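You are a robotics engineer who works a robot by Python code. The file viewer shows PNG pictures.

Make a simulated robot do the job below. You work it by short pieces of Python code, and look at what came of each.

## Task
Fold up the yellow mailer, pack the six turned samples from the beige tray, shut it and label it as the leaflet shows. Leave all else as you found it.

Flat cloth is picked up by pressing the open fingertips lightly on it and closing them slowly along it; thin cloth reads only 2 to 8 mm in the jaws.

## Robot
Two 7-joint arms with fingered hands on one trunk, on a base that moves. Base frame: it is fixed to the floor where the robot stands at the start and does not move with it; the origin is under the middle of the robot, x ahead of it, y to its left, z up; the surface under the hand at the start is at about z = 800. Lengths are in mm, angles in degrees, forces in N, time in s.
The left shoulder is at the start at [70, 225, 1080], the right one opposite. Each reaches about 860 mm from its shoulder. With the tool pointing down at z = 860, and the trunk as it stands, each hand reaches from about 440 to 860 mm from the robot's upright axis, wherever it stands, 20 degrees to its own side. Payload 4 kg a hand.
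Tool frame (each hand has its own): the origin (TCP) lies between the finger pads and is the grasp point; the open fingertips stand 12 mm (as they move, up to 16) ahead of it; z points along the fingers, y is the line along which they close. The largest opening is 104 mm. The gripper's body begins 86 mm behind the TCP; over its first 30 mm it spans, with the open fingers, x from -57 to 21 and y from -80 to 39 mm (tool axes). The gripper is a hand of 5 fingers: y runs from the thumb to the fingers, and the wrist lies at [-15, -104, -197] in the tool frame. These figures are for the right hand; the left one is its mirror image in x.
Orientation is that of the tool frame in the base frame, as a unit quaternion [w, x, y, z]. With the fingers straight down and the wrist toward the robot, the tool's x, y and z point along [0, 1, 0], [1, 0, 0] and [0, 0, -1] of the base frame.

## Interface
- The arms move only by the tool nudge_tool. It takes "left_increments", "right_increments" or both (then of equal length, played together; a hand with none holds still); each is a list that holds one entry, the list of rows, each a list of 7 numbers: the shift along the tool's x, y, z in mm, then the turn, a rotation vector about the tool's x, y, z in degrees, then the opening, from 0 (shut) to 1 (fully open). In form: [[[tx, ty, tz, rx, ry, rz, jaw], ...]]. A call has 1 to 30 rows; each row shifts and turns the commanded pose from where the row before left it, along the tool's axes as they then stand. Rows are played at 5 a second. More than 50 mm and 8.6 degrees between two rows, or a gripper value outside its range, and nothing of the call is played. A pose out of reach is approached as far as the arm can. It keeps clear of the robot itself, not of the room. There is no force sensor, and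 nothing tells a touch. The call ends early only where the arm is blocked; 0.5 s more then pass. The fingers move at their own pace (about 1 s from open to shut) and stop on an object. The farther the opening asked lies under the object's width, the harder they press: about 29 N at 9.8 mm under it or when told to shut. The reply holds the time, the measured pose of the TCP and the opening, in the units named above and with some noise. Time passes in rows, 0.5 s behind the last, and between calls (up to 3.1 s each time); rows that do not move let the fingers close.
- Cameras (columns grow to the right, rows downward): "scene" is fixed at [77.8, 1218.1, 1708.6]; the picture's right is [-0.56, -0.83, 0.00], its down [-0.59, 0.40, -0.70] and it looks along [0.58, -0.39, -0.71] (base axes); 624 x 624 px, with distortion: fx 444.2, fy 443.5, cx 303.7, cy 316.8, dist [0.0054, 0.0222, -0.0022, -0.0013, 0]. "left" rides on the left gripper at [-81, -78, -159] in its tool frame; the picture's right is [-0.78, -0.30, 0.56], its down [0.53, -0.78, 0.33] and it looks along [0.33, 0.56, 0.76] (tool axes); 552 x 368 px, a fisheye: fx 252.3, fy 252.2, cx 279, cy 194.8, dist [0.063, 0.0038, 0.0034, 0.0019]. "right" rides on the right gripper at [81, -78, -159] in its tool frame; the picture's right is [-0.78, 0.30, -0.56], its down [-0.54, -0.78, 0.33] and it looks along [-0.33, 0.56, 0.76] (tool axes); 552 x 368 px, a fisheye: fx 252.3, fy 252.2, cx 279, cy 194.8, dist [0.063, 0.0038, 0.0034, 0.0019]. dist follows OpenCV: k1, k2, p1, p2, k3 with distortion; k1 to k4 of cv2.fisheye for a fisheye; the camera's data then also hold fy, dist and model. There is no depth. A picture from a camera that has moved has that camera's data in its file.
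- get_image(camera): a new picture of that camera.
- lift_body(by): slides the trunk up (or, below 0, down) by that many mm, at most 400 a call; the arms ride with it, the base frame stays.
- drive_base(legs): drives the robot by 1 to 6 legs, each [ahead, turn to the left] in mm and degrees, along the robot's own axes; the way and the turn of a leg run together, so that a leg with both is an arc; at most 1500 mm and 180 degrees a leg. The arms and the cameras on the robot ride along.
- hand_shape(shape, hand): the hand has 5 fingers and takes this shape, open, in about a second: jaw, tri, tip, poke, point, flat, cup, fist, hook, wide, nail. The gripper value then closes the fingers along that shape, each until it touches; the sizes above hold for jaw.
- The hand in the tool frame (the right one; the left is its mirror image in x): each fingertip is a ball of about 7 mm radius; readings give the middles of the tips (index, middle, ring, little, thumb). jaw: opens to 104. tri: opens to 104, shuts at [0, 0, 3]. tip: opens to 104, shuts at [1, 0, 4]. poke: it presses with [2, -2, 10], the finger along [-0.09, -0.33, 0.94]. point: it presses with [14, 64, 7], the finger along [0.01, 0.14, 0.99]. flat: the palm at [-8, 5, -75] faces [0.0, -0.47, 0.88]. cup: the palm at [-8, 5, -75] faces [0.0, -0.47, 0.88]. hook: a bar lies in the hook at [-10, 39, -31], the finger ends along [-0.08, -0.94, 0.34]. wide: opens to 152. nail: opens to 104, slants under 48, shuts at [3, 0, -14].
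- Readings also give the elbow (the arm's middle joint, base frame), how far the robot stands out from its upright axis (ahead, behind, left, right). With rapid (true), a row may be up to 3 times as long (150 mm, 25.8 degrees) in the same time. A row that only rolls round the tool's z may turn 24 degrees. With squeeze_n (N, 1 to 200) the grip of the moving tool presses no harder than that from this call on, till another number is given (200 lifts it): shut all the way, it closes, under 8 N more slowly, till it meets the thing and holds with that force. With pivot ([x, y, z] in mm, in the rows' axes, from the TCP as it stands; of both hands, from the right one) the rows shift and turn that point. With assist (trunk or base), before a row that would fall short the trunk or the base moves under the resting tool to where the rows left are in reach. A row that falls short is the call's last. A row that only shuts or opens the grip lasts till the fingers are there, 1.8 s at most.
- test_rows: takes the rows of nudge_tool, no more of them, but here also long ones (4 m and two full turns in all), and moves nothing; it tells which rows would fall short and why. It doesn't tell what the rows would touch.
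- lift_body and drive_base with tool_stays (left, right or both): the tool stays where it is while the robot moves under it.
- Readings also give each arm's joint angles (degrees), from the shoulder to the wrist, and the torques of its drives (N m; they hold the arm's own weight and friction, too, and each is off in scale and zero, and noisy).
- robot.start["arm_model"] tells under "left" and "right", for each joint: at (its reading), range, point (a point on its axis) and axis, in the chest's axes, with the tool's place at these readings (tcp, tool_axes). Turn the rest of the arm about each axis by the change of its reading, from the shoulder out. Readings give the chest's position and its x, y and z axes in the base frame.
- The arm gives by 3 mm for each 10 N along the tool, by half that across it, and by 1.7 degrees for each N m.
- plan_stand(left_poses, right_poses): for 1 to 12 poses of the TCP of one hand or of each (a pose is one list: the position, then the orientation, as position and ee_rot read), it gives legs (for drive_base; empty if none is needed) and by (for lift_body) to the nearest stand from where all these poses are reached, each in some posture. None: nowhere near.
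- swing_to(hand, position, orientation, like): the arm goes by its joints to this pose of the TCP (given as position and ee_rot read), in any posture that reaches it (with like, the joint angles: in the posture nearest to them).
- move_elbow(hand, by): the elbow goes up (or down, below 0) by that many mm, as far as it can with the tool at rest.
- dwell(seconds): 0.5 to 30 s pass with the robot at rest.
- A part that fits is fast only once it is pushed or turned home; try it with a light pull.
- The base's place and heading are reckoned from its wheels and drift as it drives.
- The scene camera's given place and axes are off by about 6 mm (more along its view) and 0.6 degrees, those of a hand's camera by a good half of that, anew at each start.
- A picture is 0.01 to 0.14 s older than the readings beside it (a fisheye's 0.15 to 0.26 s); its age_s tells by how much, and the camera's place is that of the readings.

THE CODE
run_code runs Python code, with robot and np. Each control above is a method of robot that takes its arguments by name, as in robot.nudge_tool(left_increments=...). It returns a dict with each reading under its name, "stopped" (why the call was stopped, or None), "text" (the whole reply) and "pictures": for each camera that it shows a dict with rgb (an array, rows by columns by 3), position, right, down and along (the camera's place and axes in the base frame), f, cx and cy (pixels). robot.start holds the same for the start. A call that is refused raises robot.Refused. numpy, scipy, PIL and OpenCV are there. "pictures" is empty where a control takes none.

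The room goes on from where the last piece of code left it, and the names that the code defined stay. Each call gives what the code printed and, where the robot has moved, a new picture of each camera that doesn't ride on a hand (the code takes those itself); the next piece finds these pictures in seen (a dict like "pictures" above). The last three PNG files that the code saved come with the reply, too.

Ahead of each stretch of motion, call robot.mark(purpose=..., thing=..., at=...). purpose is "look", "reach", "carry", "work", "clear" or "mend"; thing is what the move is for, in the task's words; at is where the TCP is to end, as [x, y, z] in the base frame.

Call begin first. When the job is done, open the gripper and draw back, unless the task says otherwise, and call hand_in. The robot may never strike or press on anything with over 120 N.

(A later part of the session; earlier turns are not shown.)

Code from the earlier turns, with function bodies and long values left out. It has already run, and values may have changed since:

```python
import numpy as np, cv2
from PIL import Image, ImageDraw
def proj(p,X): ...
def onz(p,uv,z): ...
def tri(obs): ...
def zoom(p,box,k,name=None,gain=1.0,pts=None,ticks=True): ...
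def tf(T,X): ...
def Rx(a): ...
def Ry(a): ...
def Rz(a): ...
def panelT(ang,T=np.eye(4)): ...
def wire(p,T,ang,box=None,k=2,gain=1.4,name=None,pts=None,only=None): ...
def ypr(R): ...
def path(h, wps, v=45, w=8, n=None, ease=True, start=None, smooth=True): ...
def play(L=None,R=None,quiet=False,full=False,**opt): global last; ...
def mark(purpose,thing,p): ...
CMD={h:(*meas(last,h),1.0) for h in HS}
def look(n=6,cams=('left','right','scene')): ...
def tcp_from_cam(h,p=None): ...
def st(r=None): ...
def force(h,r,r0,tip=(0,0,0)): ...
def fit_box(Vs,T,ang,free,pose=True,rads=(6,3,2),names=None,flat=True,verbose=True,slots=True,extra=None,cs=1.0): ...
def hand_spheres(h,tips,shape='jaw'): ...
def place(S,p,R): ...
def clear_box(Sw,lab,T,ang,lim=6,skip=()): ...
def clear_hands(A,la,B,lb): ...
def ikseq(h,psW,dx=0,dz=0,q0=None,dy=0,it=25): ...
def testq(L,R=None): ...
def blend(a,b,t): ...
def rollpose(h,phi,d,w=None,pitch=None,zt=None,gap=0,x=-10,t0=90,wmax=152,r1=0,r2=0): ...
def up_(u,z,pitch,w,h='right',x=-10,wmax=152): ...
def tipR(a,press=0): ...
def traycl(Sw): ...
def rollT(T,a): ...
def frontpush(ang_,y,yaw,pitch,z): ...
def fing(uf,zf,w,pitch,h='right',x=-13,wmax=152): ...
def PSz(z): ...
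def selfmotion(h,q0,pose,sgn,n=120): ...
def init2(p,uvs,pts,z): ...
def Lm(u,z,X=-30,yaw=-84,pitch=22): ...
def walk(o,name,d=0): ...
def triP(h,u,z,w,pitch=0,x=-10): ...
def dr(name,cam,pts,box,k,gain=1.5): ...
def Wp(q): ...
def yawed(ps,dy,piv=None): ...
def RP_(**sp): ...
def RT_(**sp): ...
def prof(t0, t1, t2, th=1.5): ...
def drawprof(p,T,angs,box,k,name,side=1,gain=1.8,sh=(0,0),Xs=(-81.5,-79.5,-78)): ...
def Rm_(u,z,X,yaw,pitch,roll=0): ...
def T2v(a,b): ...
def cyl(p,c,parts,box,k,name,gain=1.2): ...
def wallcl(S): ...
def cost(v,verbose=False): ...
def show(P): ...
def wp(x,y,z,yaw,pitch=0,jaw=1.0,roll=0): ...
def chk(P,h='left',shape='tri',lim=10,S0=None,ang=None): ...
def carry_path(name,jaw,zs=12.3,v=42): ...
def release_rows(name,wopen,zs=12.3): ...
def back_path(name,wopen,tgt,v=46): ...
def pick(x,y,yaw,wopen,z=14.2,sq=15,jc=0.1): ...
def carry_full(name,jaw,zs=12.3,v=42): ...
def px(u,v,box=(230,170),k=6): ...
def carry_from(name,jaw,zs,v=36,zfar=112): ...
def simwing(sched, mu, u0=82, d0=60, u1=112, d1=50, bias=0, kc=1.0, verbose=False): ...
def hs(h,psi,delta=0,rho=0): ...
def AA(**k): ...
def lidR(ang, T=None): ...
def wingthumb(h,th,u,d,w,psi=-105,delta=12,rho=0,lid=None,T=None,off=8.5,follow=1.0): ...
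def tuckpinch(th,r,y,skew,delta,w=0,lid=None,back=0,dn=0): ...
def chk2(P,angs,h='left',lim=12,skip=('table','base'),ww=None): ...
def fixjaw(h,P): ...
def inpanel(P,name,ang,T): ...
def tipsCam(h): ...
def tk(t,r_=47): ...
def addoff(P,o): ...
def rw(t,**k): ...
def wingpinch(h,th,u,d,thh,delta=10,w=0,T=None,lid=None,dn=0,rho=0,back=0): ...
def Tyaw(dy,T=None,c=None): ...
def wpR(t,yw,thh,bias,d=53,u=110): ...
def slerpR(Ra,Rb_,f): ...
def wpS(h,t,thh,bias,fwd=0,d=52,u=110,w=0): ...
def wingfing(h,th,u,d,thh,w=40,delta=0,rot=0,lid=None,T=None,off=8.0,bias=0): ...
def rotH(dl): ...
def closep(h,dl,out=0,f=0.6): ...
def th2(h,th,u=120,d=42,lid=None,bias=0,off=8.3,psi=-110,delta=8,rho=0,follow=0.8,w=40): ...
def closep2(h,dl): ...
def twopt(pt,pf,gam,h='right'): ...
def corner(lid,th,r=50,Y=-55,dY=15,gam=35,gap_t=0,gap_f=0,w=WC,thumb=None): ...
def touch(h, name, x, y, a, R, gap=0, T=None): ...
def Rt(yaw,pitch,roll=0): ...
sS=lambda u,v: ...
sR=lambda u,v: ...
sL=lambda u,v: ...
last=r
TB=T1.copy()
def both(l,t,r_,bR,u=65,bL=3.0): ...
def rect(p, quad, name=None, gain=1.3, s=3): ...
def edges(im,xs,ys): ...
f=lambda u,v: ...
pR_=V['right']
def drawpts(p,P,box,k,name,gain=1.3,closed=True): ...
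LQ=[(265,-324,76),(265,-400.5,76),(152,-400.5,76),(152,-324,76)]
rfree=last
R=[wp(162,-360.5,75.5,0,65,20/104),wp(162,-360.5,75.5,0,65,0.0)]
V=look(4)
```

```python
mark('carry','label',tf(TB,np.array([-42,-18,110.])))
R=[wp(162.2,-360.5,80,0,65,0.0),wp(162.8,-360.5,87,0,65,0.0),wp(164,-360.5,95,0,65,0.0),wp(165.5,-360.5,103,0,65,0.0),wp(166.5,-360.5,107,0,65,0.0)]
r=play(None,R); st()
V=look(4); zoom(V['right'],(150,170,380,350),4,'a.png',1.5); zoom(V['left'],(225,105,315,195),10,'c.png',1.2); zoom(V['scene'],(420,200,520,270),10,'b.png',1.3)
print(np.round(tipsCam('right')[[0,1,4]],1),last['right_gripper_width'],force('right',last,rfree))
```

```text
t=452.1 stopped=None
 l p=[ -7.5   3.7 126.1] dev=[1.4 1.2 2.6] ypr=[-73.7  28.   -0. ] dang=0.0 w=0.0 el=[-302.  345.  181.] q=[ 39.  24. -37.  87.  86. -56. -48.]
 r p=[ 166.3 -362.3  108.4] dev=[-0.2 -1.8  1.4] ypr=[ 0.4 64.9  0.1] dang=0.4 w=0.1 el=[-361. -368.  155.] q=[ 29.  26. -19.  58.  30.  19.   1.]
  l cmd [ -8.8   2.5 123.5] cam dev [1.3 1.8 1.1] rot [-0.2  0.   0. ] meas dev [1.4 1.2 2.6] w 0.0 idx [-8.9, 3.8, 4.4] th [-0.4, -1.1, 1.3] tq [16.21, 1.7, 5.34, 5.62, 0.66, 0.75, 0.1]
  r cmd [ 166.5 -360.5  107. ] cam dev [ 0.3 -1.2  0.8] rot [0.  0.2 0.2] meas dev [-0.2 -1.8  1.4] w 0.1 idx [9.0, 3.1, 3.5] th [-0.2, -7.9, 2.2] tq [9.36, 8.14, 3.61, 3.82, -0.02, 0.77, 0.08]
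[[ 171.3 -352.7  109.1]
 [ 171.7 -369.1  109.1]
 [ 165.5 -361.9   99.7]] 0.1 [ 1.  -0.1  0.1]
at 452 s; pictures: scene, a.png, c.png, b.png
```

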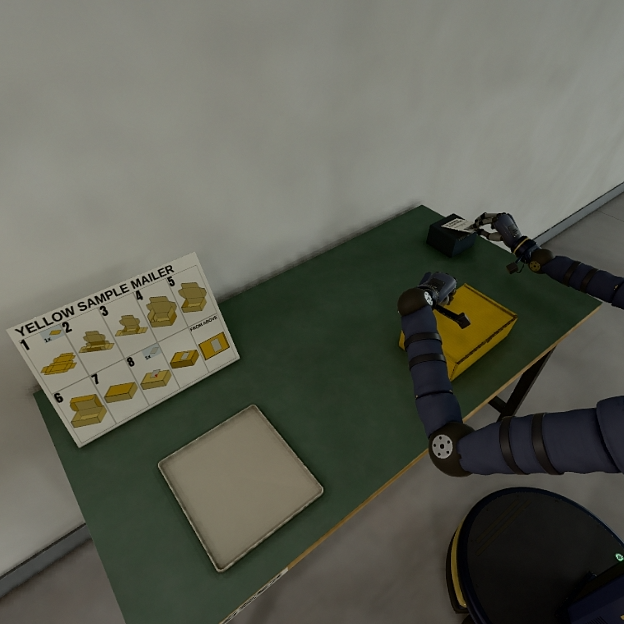

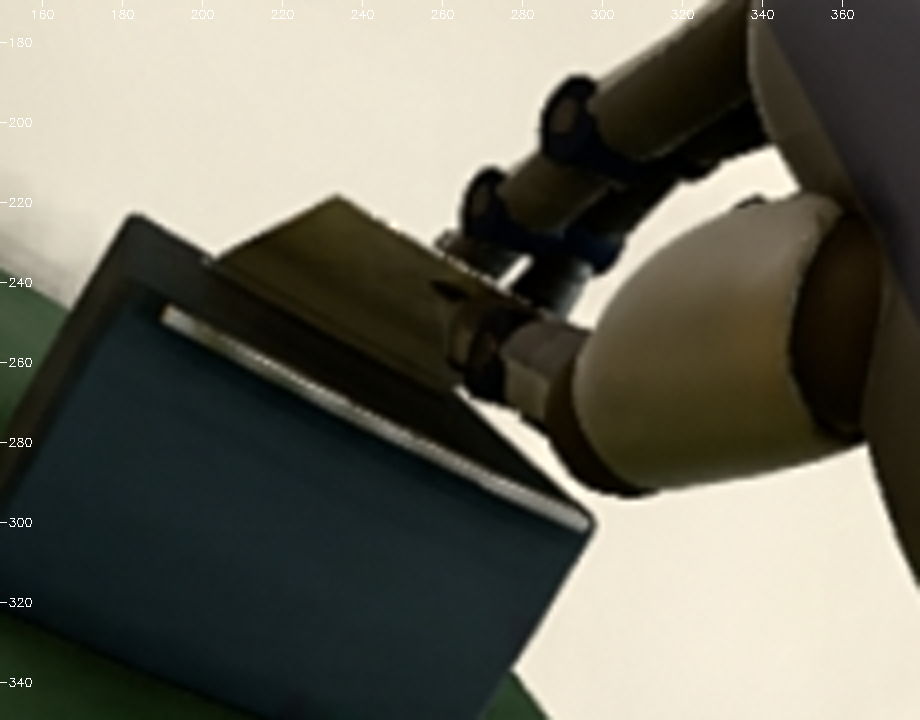

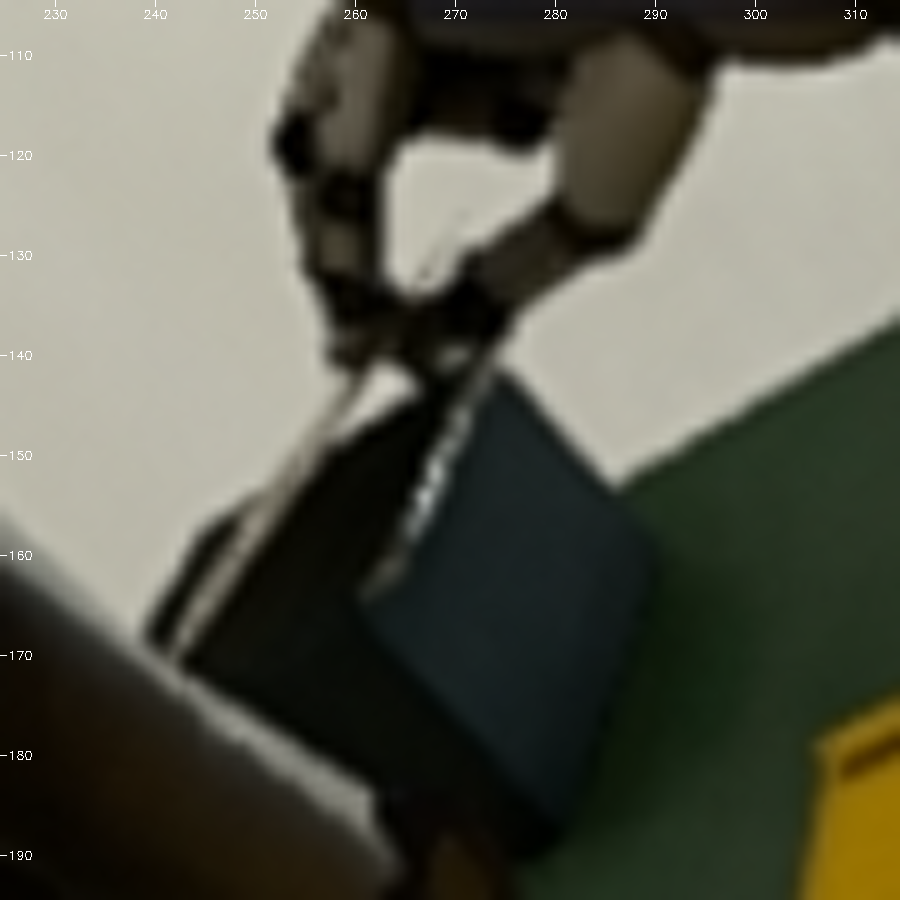

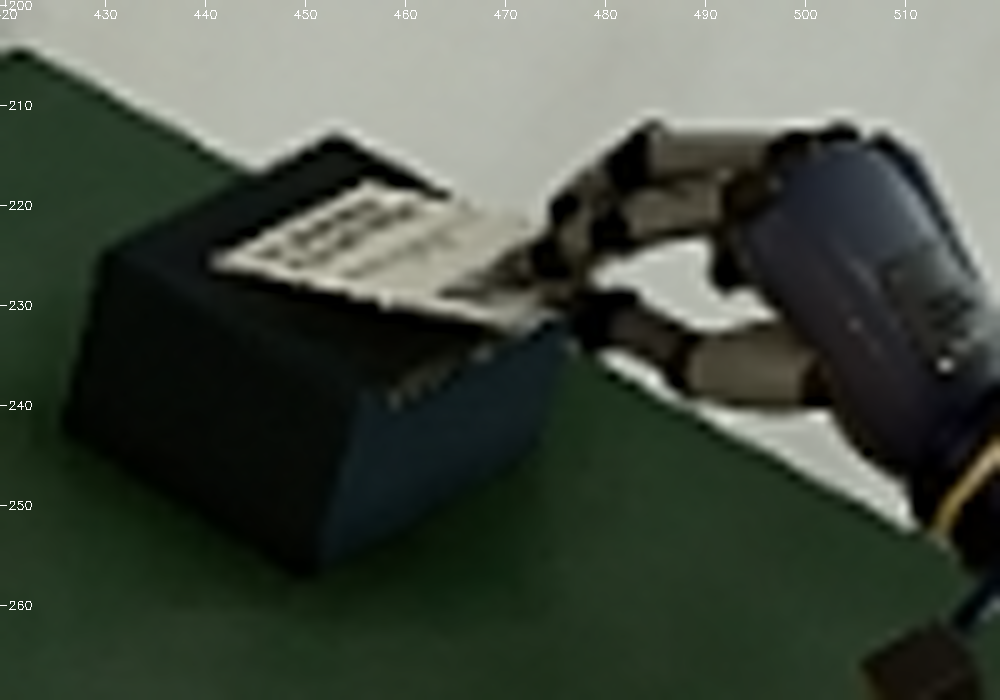

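```python
R=path('right',[wp(169,-360.5,122,0,67,0.0),wp(166,-357,146,0.5,72,0.0),wp(150,-340,158,1,74,0.0)],v=16)
r=play(None,R); st()
V=look(5); zoom(V['right'],(150,170,380,350),4,'a.png',1.8); zoom(V['left'],(215,75,315,195),8,'c.png',1.2); zoom(V['scene'],(420,190,520,270),10,'b.png',1.3)
print(np.round(tipsCam('right')[[0,1,4]],1),last['right_gripper_width'])
```

```text
t=454.0 stopped=None
 l p=[ -7.5   3.8 126.2] dev=[1.4 1.3 2.7] ypr=[-73.7  28.   -0. ] dang=0.0 w=0.0 el=[-302.  345.  181.] q=[ 39.  24. -37.  87.  86. -56. -48.]
 r p=[ 150.9 -341.6  160.2] dev=[ 0.9 -1.6  2.2] ypr=[ 1.2 73.8 -0. ] dang=0.3 w=0.1 el=[-377. -365.  144.] q=[ 25.  25. -16.  67.  32.  23.  -3.]
  l cmd [ -8.8   2.5 123.5] cam dev [1.3 1.9 1.2] rot [-0.2  0.   0. ] meas dev [1.4 1.3 2.7] w 0.0 idx [-8.9, 3.8, 4.4] th [-0.4, -1.1, 1.3] tq [15.94, 1.51, 5.09, 5.48, 0.64, 0.81, 0.05]
  r cmd [ 150. -340.  158.] cam dev [-0.4 -0.9  1.7] rot [-0.   0.1  0.2] meas dev [ 0.9 -1.6  2.2] w 0.1 idx [9.0, 3.1, 3.5] th [0.2, -7.0, 1.6] tq [8.89, 7.77, 4.18, 4.2, -0.14, 0.77, 0.07]
[[ 153.7 -331.8  161.7]
 [ 154.3 -348.2  161.7]
 [ 149.2 -340.7  152.5]] 0.1
at 454 s; pictures: scene, a.png, c.png, b.png
```

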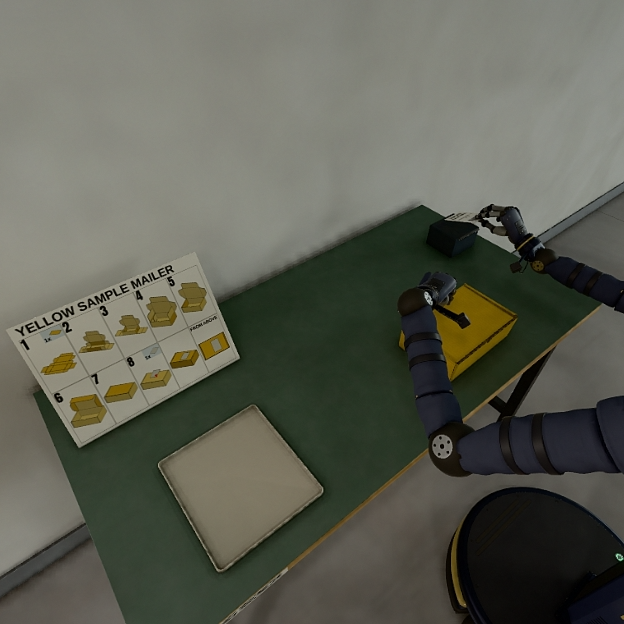

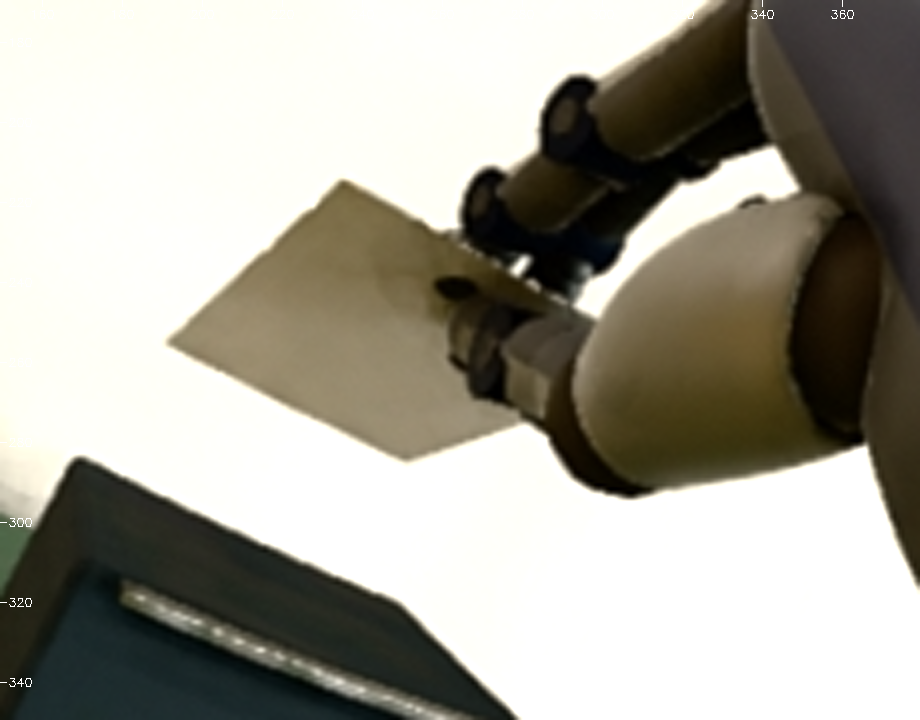

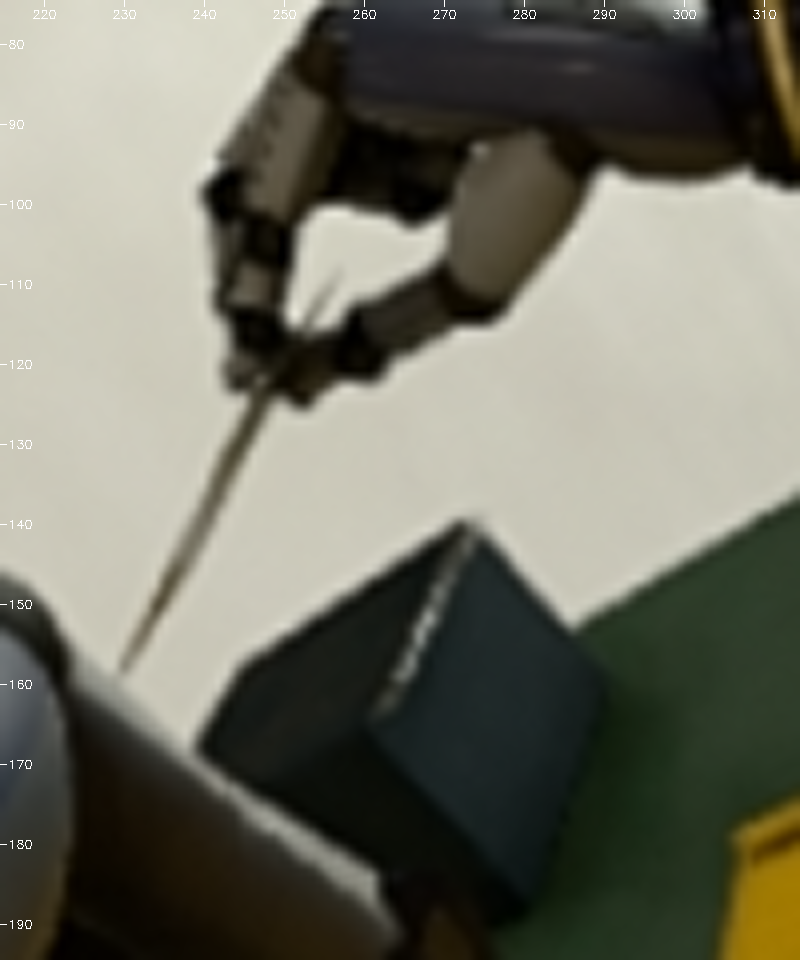

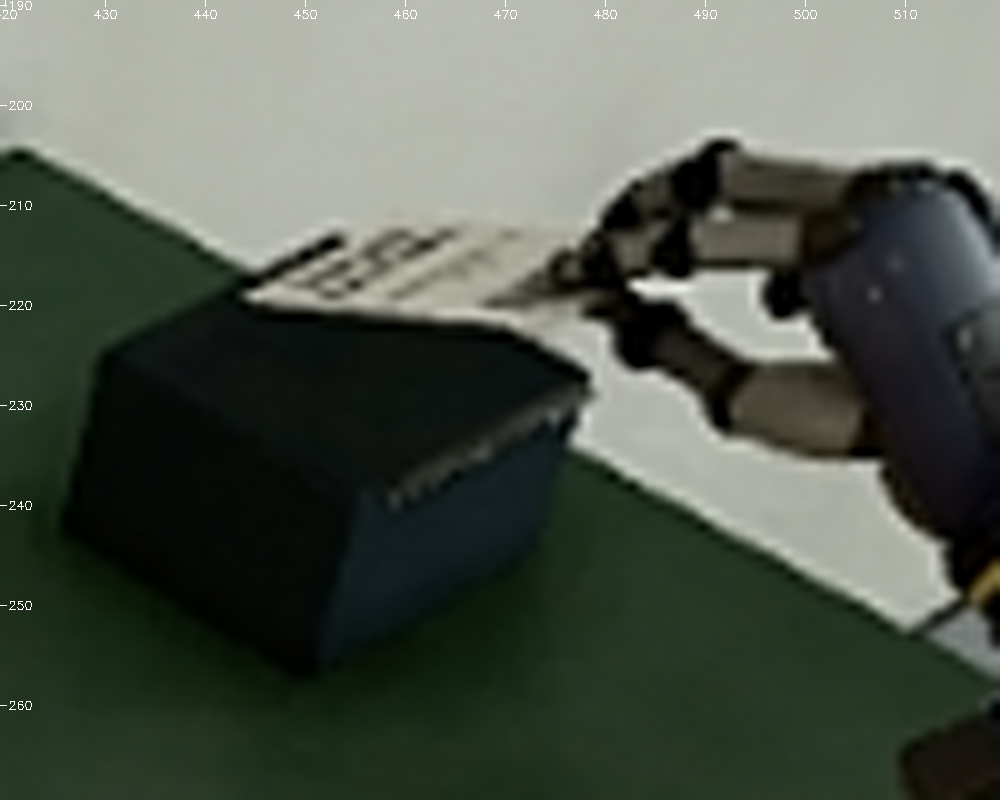

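```python
from scipy.optimize import least_squares
LLEN,LWID=112.5,76.0
LC=dict(FL=(LLEN/2,LWID/2,0),FR=(LLEN/2,-LWID/2,0),NR=(-LLEN/2,-LWID/2,0),NL=(-LLEN/2,LWID/2,0)); LC={k:np.array(v,float) for k,v in LC.items()}
def Tl_(v): T=np.eye(4); T[:3,:3]=Rz(v[5])@Ry(v[4])@Rx(v[3]); T[:3,3]=v[:3]; return T
def fitlabel(pts,lines,v0,prior=None):
    def res(v):
        T=Tl_(v); o=[]
        for p,k,uv,w_ in pts: o+=list(w_*(proj(p,tf(T,LC[k])[None])[0]-uv))
        for p,(a,b),uv,w_ in lines:
            Z=proj(p,tf(T,np.linspace(LC[a],LC[b],200))); i=min(max(np.argmin(np.linalg.norm(Z-uv,axis=1)),1),198); t=Z[i+1]-Z[i-1]; t/=np.linalg.norm(t); d=np.array(uv)-Z[i]; o.append(w_*(t[0]*d[1]-t[1]*d[0]))
        if prior: o+=list(prior(T))
        return np.array(o)
    s=least_squares(res,v0); print(np.round(s.x,1),np.round(s.fun,1)); return Tl_(s.x)
fR=lambda u,v:px(u,v,(150,170),4); fL=lambda u,v:px(u,v,(215,75),8); fS=lambda u,v:px(u,v,(420,190),10)
pc,Rc_=tcp_from_cam('right'); tp=tipsCam('right'); mid=((tp[0]+tp[1])/2+tp[4])/2
TLb=fitlabel([(V['right'],'NL',fR(343,179),1),(V['right'],'FL',fR(166,343),1),(V['right'],'FR',fR(405,461),1),(V['scene'],'FL',fS(238,298),0.5),(V['left'],'FL',fL(120,674),0.5)],
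 [(V['right'],('NL','NR'),fR(585,313),1),(V['right'],('FR','NR'),fR(518,424),1)],[190,-340,135,0,27,1],prior=lambda T:[0.5*tf(np.linalg.inv(T),mid)[2]])
Tt=np.eye(4); Tt[:3,:3]=Rc_; Tt[:3,3]=pc; LinT=np.linalg.inv(Tt)@TLb
print('pinch in label',np.round(tf(np.linalg.inv(TLb),mid),1),np.round(tf(np.linalg.inv(TLb),tp[[0,1,4]]),1))
drawpts(V['right'],[tf(TLb,np.array(list(LC.values())))],(150,170,380,350),4,'a.png',1.5)
```

```text
[ 190.6 -341.   141.2   -1.4   22.7   -1. ] [ 0.2 -0.1 -0.6 -0.2  0.8  0.1  0.5  0.1 -0.6  1.5 -0.2  0.  -0.2]
pinch in label [-42.2   0.   -0.3] [[-42.2   8.5   4.8]
 [-41.3  -7.9   4.8]
 [-42.6  -0.2  -5.5]]
at 454 s; pictures: a.png
```

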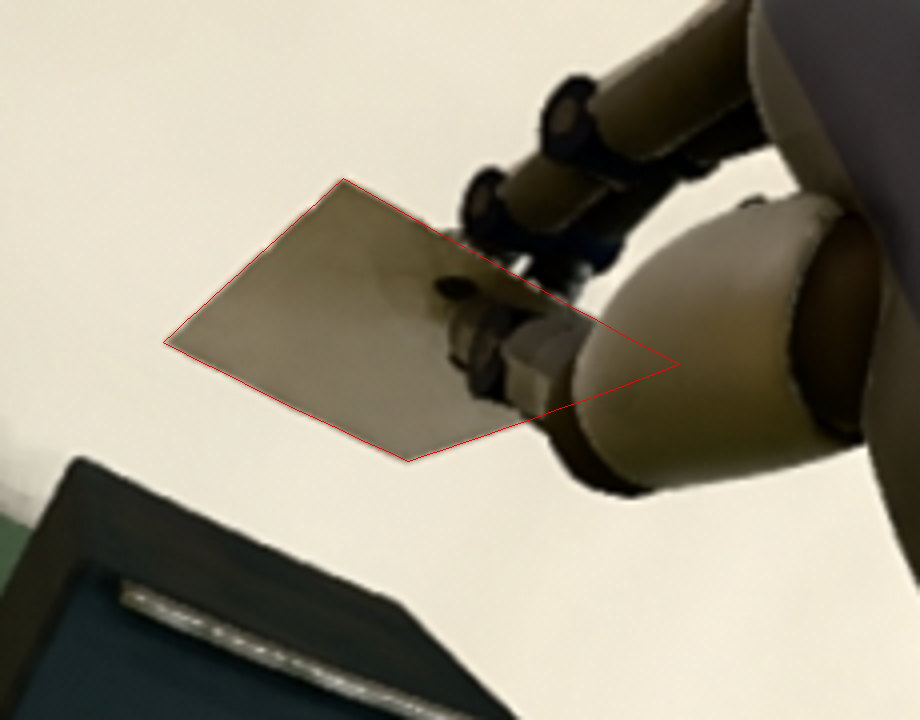

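```python
import inspect
np.set_printoptions(precision=3,suppress=True)
V=look(6)
for c in V:
    im=Image.fromarray(V[c]['rgb'].astype(np.uint8)); im=im.resize((im.width*2,im.height*2),Image.BICUBIC); im.save(f'/tmp/{c}.png')
print(TLb,LinT,TB,LC,sep='\n'); st()
```

```text
[[   0.923    0.008    0.386  190.638]
 [  -0.016    1.       0.018 -341.038]
 [  -0.386   -0.023    0.922  141.154]
 [   0.       0.       0.       1.   ]]
[[-0.035  0.999  0.01  -0.995]
 [-0.116 -0.014  0.993 -6.475]
 [ 0.993  0.034  0.116 44.525]
 [ 0.     0.     0.     1.   ]]
[[  1.     -0.027   0.    -56.148]
 [  0.027   1.      0.    -23.792]
 [  0.      0.      1.      1.5  ]
 [  0.      0.      0.      1.   ]]
{'FL': array([56.25, 38.  ,  0.  ]), 'FR': array([ 56.25, -38.  ,   0.  ]), 'NR': array([-56.25, -38.  ,   0.  ]), 'NL': array([-56.25,  38.  ,   0.  ])}
  l cmd [ -8.8   2.5 123.5] cam dev [1.3 1.9 1.2] rot [-0.16  0.02  0.02] meas dev [1.4 1.3 2.7] w 0.0 idx [-8.9, 3.8, 4.4] th [-0.4, -1.1, 1.3] tq [15.94, 1.51, 5.09, 5.48, 0.64, 0.81, 0.05]
  r cmd [ 150. -340.  158.] cam dev [-0.4 -0.9  1.7] rot [-0.01  0.05  0.2 ] meas dev [ 0.9 -1.6  2.2] w 0.1 idx [9.0, 3.1, 3.5] th [0.2, -7.0, 1.6] tq [8.89, 7.77, 4.18, 4.2, -0.14, 0.77, 0.07]
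at 454 s; pictures: left.png, right.png, scene.png
```

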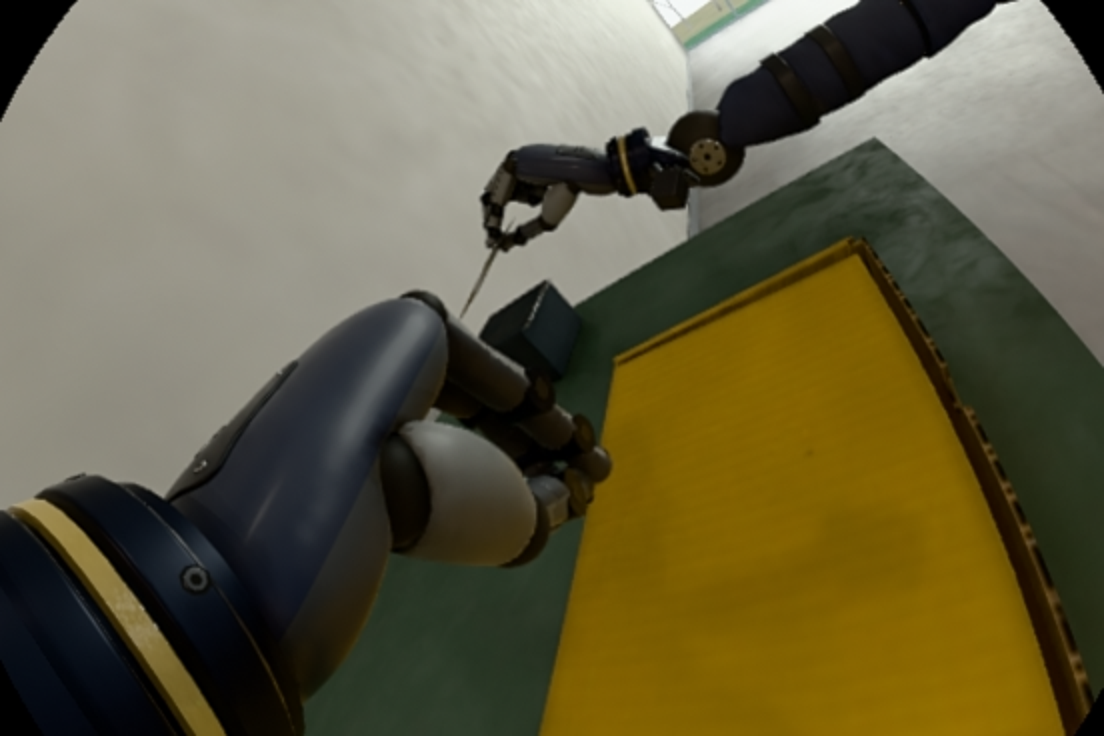

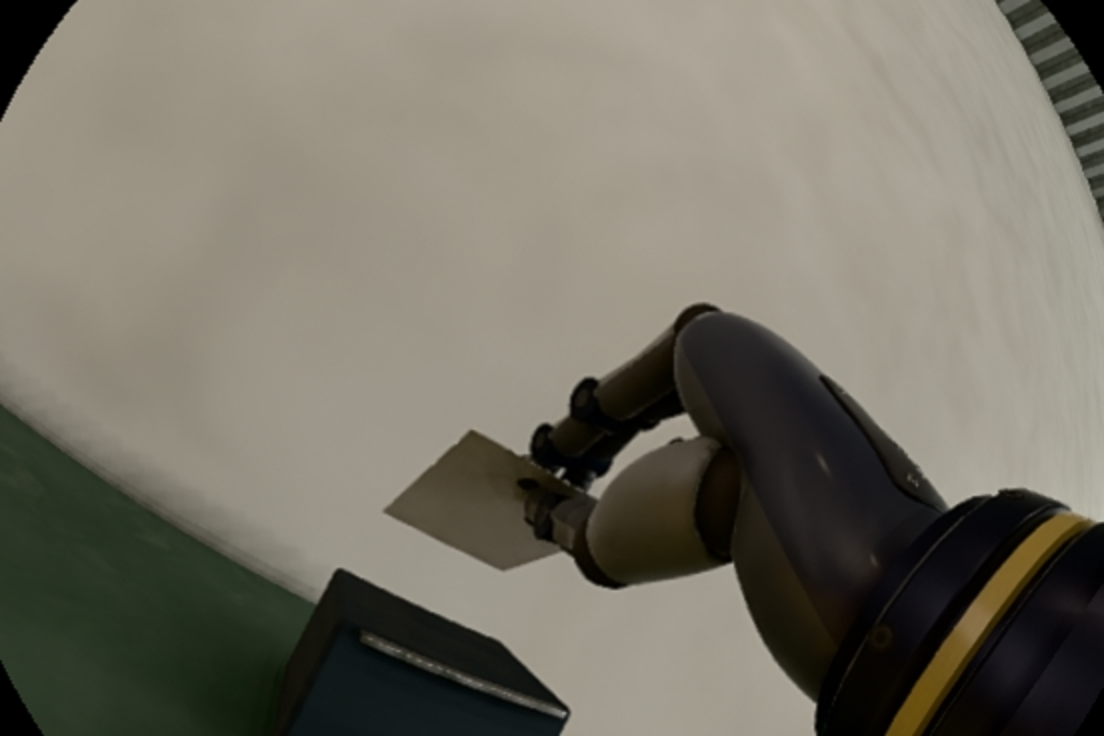

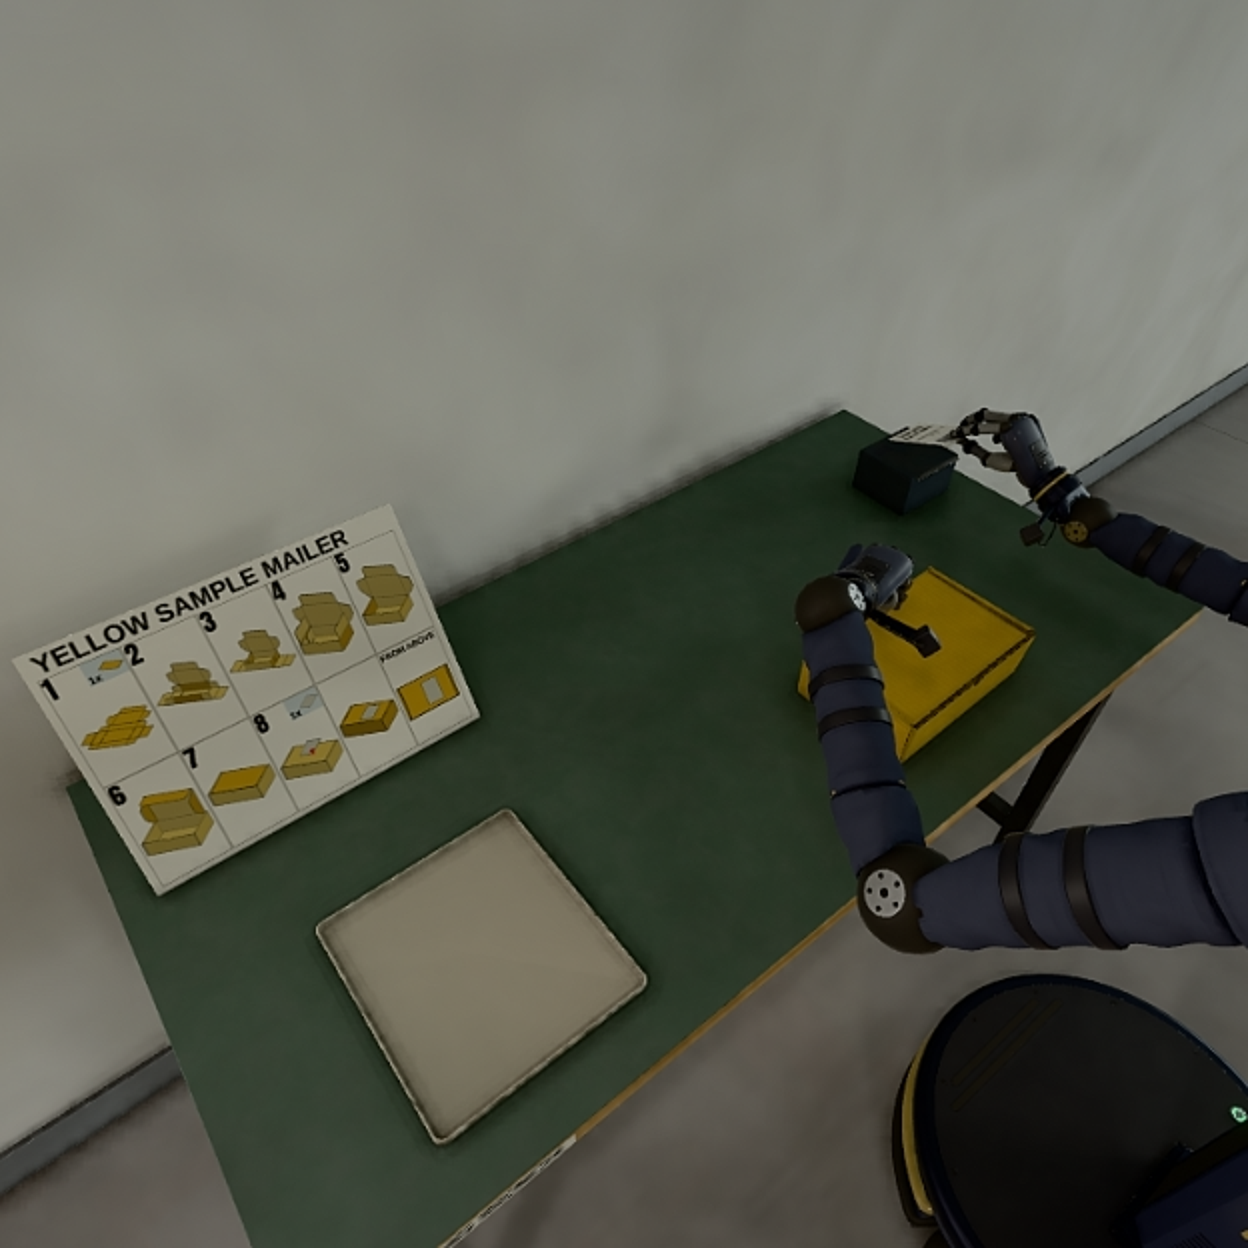

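```python
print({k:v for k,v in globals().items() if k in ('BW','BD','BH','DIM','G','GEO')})
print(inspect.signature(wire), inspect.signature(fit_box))
a=AA(lid=90.6,back=89.1,front=85.2,tuck=88)
PT=panelT(a,TB); print(PT.keys())
for k in ['PAN','PANELS','POLY']:
    if k in globals(): print(k, globals()[k])
zoom(V['left'],(250,90,552,368),4,'/tmp/a.png',1.3)
zoom(V['scene'],(390,270,530,390),8,'/tmp/b.png',1.5)
```

```text
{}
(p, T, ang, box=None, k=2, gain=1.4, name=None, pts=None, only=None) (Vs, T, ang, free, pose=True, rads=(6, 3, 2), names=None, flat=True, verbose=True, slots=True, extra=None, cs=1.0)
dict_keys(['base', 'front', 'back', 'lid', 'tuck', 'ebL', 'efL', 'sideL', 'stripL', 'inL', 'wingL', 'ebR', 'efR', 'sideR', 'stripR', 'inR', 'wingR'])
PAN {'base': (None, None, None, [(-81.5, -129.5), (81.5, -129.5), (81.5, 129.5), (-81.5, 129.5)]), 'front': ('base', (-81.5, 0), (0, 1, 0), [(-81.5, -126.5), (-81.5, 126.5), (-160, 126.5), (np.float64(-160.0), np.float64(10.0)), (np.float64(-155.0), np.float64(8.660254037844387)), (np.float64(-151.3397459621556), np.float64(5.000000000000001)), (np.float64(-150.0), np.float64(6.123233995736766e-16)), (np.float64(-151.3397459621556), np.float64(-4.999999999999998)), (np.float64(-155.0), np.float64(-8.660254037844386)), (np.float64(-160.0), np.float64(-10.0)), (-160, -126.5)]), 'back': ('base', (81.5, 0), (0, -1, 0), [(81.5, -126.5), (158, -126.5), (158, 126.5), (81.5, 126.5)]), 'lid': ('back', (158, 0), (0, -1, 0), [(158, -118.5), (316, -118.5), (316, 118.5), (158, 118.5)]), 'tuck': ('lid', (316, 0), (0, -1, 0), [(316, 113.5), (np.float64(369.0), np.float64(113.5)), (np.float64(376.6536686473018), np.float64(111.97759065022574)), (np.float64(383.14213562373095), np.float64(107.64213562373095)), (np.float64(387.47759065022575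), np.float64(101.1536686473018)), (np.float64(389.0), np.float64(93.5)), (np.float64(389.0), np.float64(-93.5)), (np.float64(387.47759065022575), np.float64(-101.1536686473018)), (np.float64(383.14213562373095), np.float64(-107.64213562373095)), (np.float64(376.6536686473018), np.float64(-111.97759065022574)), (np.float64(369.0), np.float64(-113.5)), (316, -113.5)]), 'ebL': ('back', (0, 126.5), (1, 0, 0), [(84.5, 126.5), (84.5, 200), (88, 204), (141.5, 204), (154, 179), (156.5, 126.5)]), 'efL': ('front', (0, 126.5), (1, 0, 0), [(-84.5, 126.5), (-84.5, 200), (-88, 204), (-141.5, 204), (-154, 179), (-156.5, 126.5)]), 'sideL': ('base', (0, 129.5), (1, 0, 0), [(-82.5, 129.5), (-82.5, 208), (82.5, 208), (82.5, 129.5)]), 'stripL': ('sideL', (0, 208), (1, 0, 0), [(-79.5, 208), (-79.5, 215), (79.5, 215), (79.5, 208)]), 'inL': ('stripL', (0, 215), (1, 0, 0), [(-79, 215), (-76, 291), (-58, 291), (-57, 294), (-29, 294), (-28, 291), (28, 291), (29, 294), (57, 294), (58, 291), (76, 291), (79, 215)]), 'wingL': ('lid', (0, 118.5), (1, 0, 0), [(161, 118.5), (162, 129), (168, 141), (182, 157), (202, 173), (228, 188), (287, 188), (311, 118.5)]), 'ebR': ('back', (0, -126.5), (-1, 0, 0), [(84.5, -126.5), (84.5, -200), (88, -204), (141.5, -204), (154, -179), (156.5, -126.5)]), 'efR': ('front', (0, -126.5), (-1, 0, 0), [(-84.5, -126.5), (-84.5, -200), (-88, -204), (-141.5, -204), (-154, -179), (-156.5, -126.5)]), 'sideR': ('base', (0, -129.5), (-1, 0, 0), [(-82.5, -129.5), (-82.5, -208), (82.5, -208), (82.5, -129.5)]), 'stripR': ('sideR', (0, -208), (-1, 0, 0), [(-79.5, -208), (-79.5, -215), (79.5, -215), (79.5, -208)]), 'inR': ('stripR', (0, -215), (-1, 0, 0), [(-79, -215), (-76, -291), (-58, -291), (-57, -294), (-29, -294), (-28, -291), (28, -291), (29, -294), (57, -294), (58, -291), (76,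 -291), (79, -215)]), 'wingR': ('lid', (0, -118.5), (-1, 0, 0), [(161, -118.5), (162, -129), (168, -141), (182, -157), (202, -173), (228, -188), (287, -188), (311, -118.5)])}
at 454 s; pictures: a.png, b.png
```

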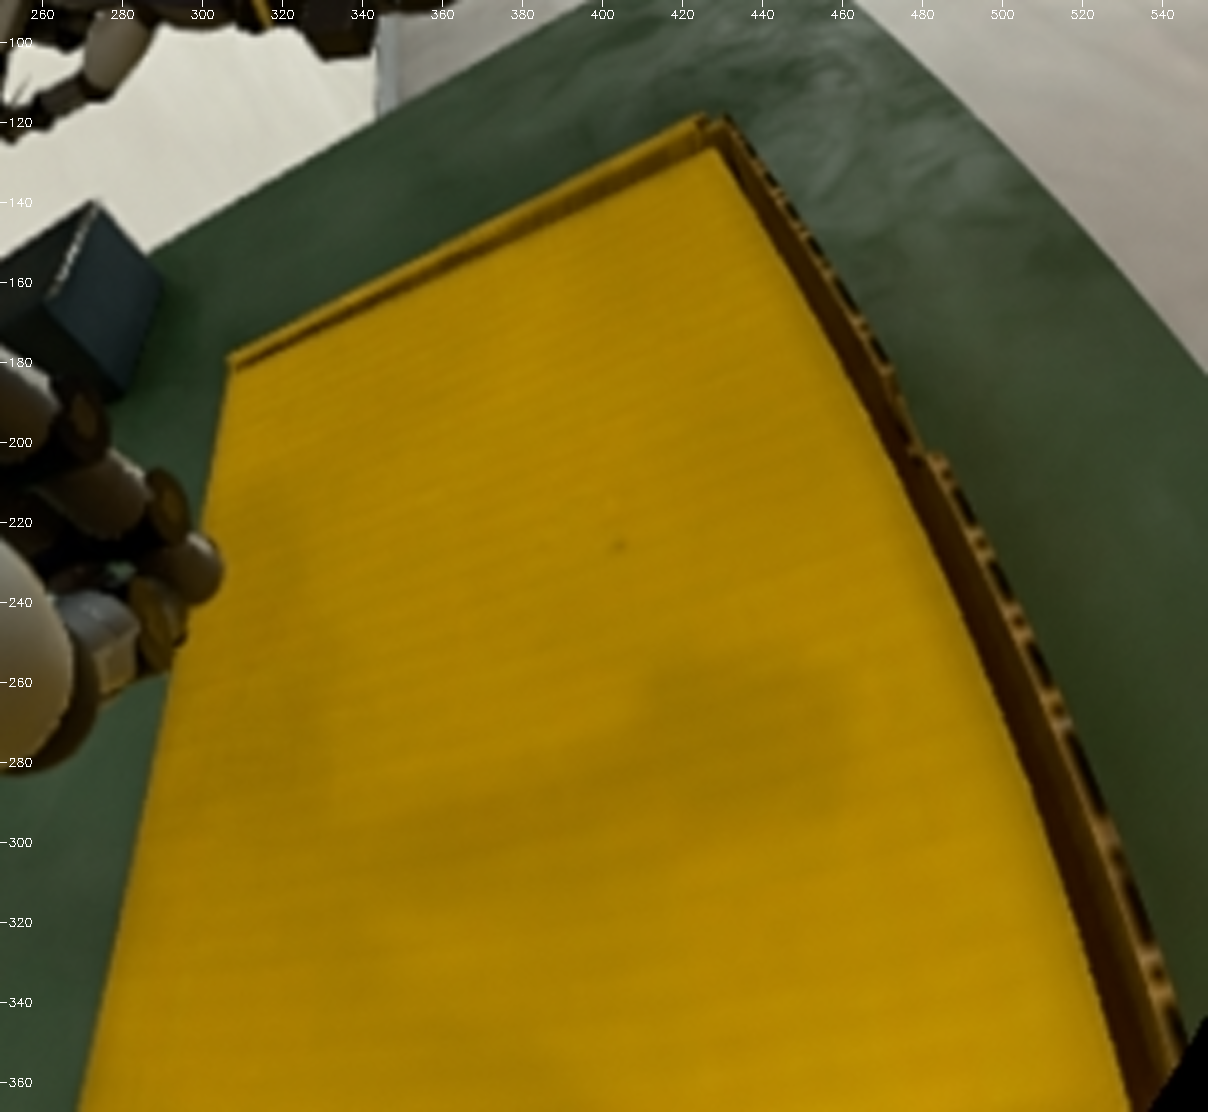

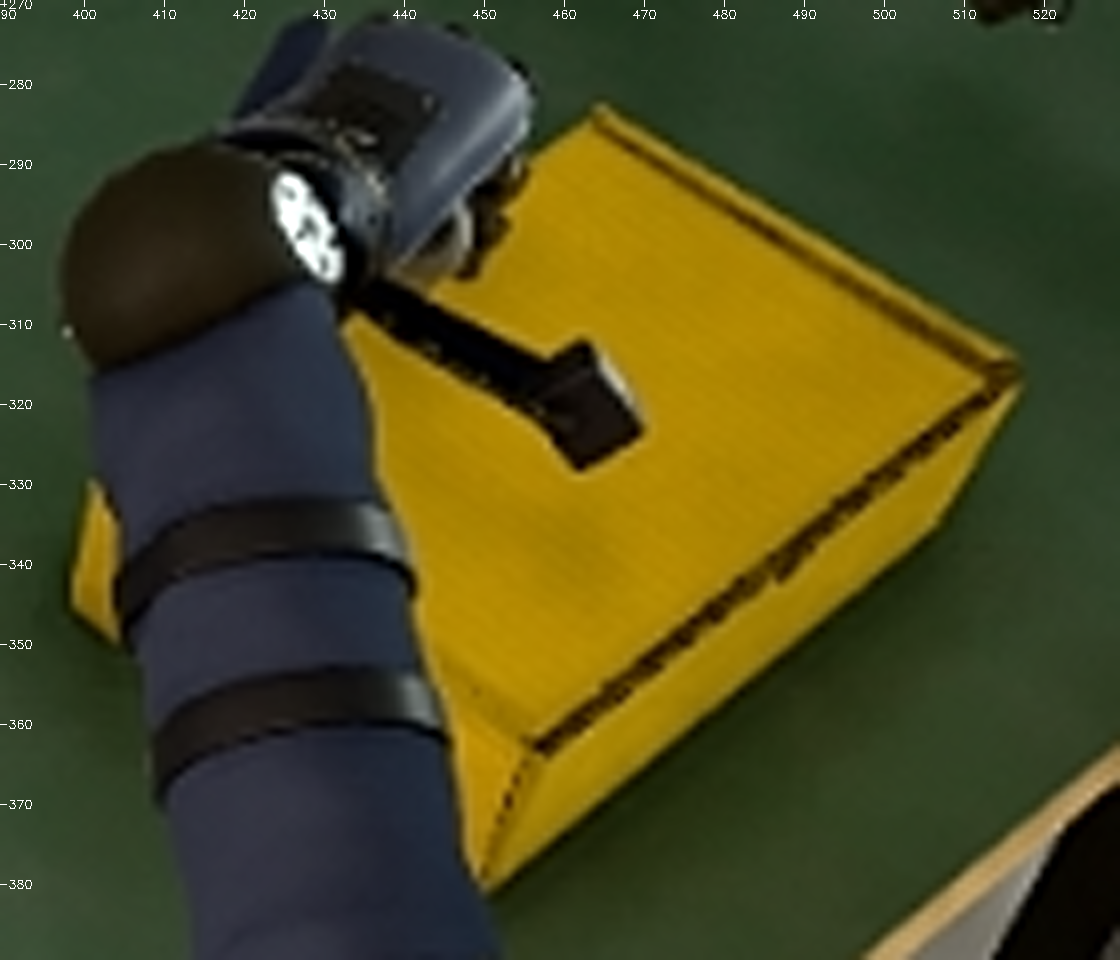

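```python
iTB=np.linalg.inv(TB)
b0=(250,90)
for n_,(u,v) in dict(BR=(229,372),FR=(712,147),Bmid=(172,680),Bend=(77,1108),Fmid=(912,470),Fend=(1133,1108)).items():
    print(n_,np.round(tf(iTB,onz(V['left'],px(u,v,b0,4),79.5)),1))
for n_,(u,v) in dict(notchR=(897,398),notchL=(935,453),wallBR=(228,354),wallFR=(700,114)).items():
    print(n_,np.round(tf(iTB,onz(V['left'],px(u,v,b0,4),81.5)),1))
print('tri BR',np.round(tf(iTB,np.array(tri([(V['left'],px(228,354,b0,4)),(V['scene'],px(599,102,(390,270),8))])[0] if isinstance(tri([(V['left'],px(228,354,b0,4)),(V['scene'],px(599,102,(390,270),8))]),tuple) else tri([(V['left'],px(228,354,b0,4)),(V['scene'],px(599,102,(390,270),8))]))),1))
for n_,(u,v) in dict(wallBR=(599,102),wallFR=(1017,355),FL=(535,745),BL=(92,478)).items():
    print(n_,np.round(tf(iTB,onz(V['scene'],px(u,v,(390,270),8),81.5)),1))
def labelT(cx,cy,tilt,zfar,roll=0,yaw=0):
    # label frame in W, far edge middle at box (cx+56.25,cy,zfar)
    R=TB[:3,:3]@Rz(yaw)@Ry(tilt)@Rx(roll); far=tf(TB,np.array([cx+56.25,cy,zfar])); T=np.eye(4); T[:3,:3]=R; T[:3,3]=far-R@np.array([56.25,0,0]); return T
def toolfor(TL):
    T=TL@np.linalg.inv(LinT); return T[:3,3],T[:3,:3]
for tilt in (16,19,22,25):
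    p,R=toolfor(labelT(1,-18,tilt,78)); print(tilt,np.round(tf(iTB,p),1),np.round(ypr(R),1),ikseq('right',path('right',[(p+[0,0,20],R,0),(p,R,0)])))
    S,l=hand_spheres('right',np.array(last['right_fingertips']),'tri'); Sp=place(S,p,R); Sb=np.c_[tf(iTB,Sp[:,:3]),Sp[:,3]]
    m=Sb[:,0]>-95; i=np.argmin((Sb[:,2]-Sb[:,3])[m]); print('   low',np.round(Sb[m][i],1),np.array(l)[m][i])
```

```text
BR [[  82.1 -115.9   78. ]]
FR [[ -78.7 -106.5   78. ]]
Bmid [[81.5  4.9 78. ]]
Bend [[ 82.7 105.5  78. ]]
Fmid [[-81.3  18.2  78. ]]
Fend [[-78.7 120.   78. ]]
notchR [[-84.6   3.3  80. ]]
notchL [[-85.8  18.4  80. ]]
wallBR [[  82.1 -123.4   80. ]]
wallFR [[ -80.7 -121.7   80. ]]
tri BR [  85.9 -130.9   76.1]
wallBR [[  83.7 -126.7   80. ]]
wallFR [[ -81.4 -126.6   80. ]]
FL [[-82.5 129.7  80. ]]
BL [[ 74.6 149.1  80. ]]
16 [-39.7 -18.6 107.1] [ 3.3 80.7  1.1] (array([ 59,  28,  98,  39, 104,  60, 109]), np.float64(0.0), array([ -1,  15, -49,  97,  60,  55, -59]), array([-513., -296.,   85.]))
   low [-90.1 -21.5  97.1  13. ] thenar
19 [-38.1 -18.6 112.2] [ 3.3 77.7  1.2] (array([ 58,  27,  99,  37,  99,  64, 105]), np.float64(0.0), array([ -2,  15, -48, 100,  64,  51, -64]), array([-516., -297.,   85.]))
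   low [-59.4 -19.5  99.9   9. ] thumb
22 [-36.1 -18.6 117.1] [ 3.2 74.7  1.3] (array([ 57,  25, 100,  35,  94,  67,  99]), np.float64(0.0), array([ -2,  15, -47, 103,  70,  48, -69]), array([-520., -296.,   85.]))
   low [-58.1 -19.5 106.    9. ] thumb
25 [-34.  -18.6 121.9] [ 3.1 71.7  1.4] (array([ 56,  22, 101,  34,  88,  70,  93]), np.float64(0.0), array([ -3,  14, -46, 106,  75,  45, -75]), array([-524., -293.,   84.]))
   low [-56.4 -19.5 112.    9. ] thumb
at 454 s; pictures: none, as the robot has not moved
```

```python
A=AA(lid=90.6,back=89.1,front=85.2,tuck=88)
TLh=labelT(1,-18,19,88); ph,Rh=toolfor(TLh)
p0,R0,_=CMD['right']
wps=[(np.array([10,-262,152.]),slerpR(R0,Rh,0.45),0.0),(ph+[6,-75,8],slerpR(R0,Rh,0.9),0.0),(ph,Rh,0.0)]
PR=path('right',wps,v=26)
print(len(PR)); 
SL,lL=hand_spheres('left',np.array(last['left_fingertips']),'tri'); SLp=place(SL,CMD['left'][0]+[1.3,1.9,1.2],CMD['left'][1])
SR,lR=hand_spheres('right',np.array(last['right_fingertips']),'tri')
gx,gy=np.meshgrid(np.linspace(-56.25,56.25,20),np.linspace(-38,38,14)); GL=np.c_[gx.ravel(),gy.ravel(),0*gx.ravel()]
for p,R,j in PR:
    T=np.eye(4); T[:3,:3]=R; T[:3,3]=p; G=tf(T@LinT,GL)
    dl=(np.linalg.norm(G[:,None]-SLp[None,:,:3],axis=2)-SLp[None,:,3]).min()
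    print(np.round(p),np.round(G[:,2].min(),1),round(dl,1),clear_box(place(SR,p,R),lR,TB,A,lim=22),clear_hands(SLp,lL,place(SR,p,R),lR))
print(ikseq('right',PR)); testq(None,PR)
```

```text
18
[ 141. -337.  158.] 117.1 320.7 {} (225, 'index', 'cam')
[ 122. -330.  158.] 117.3 307.9 {} (221, 'index', 'cam')
[  98. -319.  157.] 117.1 290.6 {} (218, 'index', 'cam')
[  75. -307.  156.] 116.7 272.1 {} (215, 'index', 'cam')
[  53. -294.  155.] 116.0 254.0 {} (214, 'index', 'cam')
[  33. -280.  154.] 115.2 236.4 {} (213, 'index', 'cam')
[  14. -265.  152.] 114.3 219.5 {} (213, 'index', 'cam')
[  -4. -249.  151.] 113.0 202.3 {} (214, 'index', 'cam')
[ -22. -231.  148.] 111.0 183.0 {} (206, 'index', 'index')
[ -40. -211.  145.] 108.5 162.2 {} (187, 'index', 'index')
[ -56. -190.  142.] 105.6 140.1 {} (168, 'index', 'index')
[ -70. -167.  138.] 102.6 117.6 {} (150, 'index', 'index')
[ -81. -144.  135.] 99.7 94.9 {} (133, 'index', 'index')
[ -87. -121.  132.] 97.1 72.6 {} (115, 'index', 'index')
[-90. -97. 129.] 94.6 50.5 {} (98, 'index', 'index')
[-93. -72. 127.] 92.1 29.9 {} (82, 'index', 'index')
[-94. -53. 125.] 90.3 20.0 {} (71, 'index', 'index')
[-94. -43. 124.] 89.5 19.4 {'thumb-lid': 21} (68, 'index', 'index')
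(array([ 52,  34, 104,  35, 105,  69, 109]), np.float64(0.0), array([ -5,  11, -43, 102,  59,  46, -63]), array([-537., -278.,   82.]))
OK
at 454 s; pictures: scene
```

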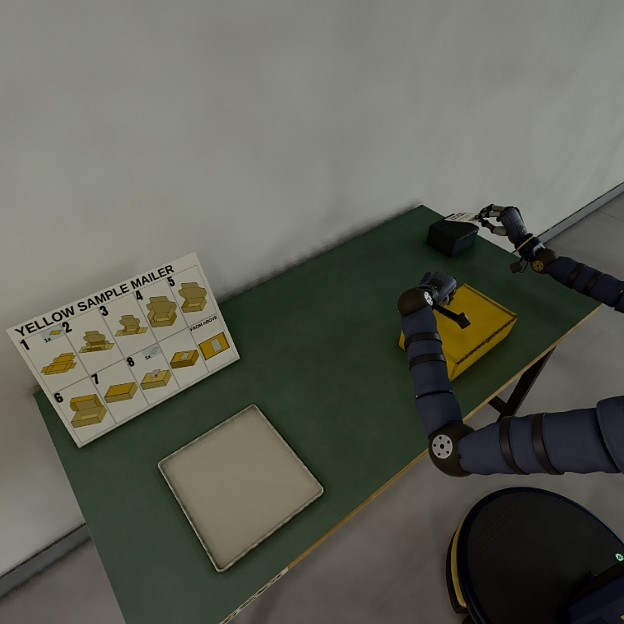

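```python
mark('carry','label',ph)
play(None,PR)
st()
V=look(6)
for c in ('left','right'):
    im=Image.fromarray(V[c]['rgb'].astype(np.uint8)); im=im.resize((im.width*2,im.height*2),Image.BICUBIC); im.save(f'/tmp/{c}.png')
zoom(V['scene'],(390,270,560,400),7,'/tmp/b.png',1.5)
```

```text
t=458.2 stopped=None
 l p=[ -7.5   3.7 126.1] dev=[1.4 1.2 2.6] ypr=[-73.7  28.   -0. ] dang=0.0 w=0.0 el=[-302.  344.  184.] q=[ 39.  24. -37.  87.  86. -56. -48.]
 r p=[-95.1 -44.  123.3] dev=[-1.4 -0.5 -0.4] ypr=[ 3.6 77.3  0.9] dang=0.5 w=0.1 el=[-589. -202.   89.] q=[-16.  -2. -26. 102.  29.  32. -41.]
  l cmd [ -8.8   2.5 123.5] cam dev [1.4 1.9 1.1] rot [-0.16  0.01  0.02] meas dev [1.4 1.2 2.6] w 0.0 idx [-8.9, 3.8, 4.4] th [-0.4, -1.1, 1.3] tq [16.08, 1.64, 5.16, 5.34, 0.68, 0.75, 0.1]
  r cmd [-93.7 -43.4 123.7] cam dev [-1.5 -1.4 -1.4] rot [-0.2   0.27  0.18] meas dev [-1.4 -0.5 -0.4] w 0.1 idx [9.0, 3.1, 3.5] th [0.2, -7.0, 1.6] tq [1.05, -1.92, -0.53, 5.27, -0.32, 0.46, 0.07]
at 458 s; pictures: scene, left.png, right.png, b.png
```

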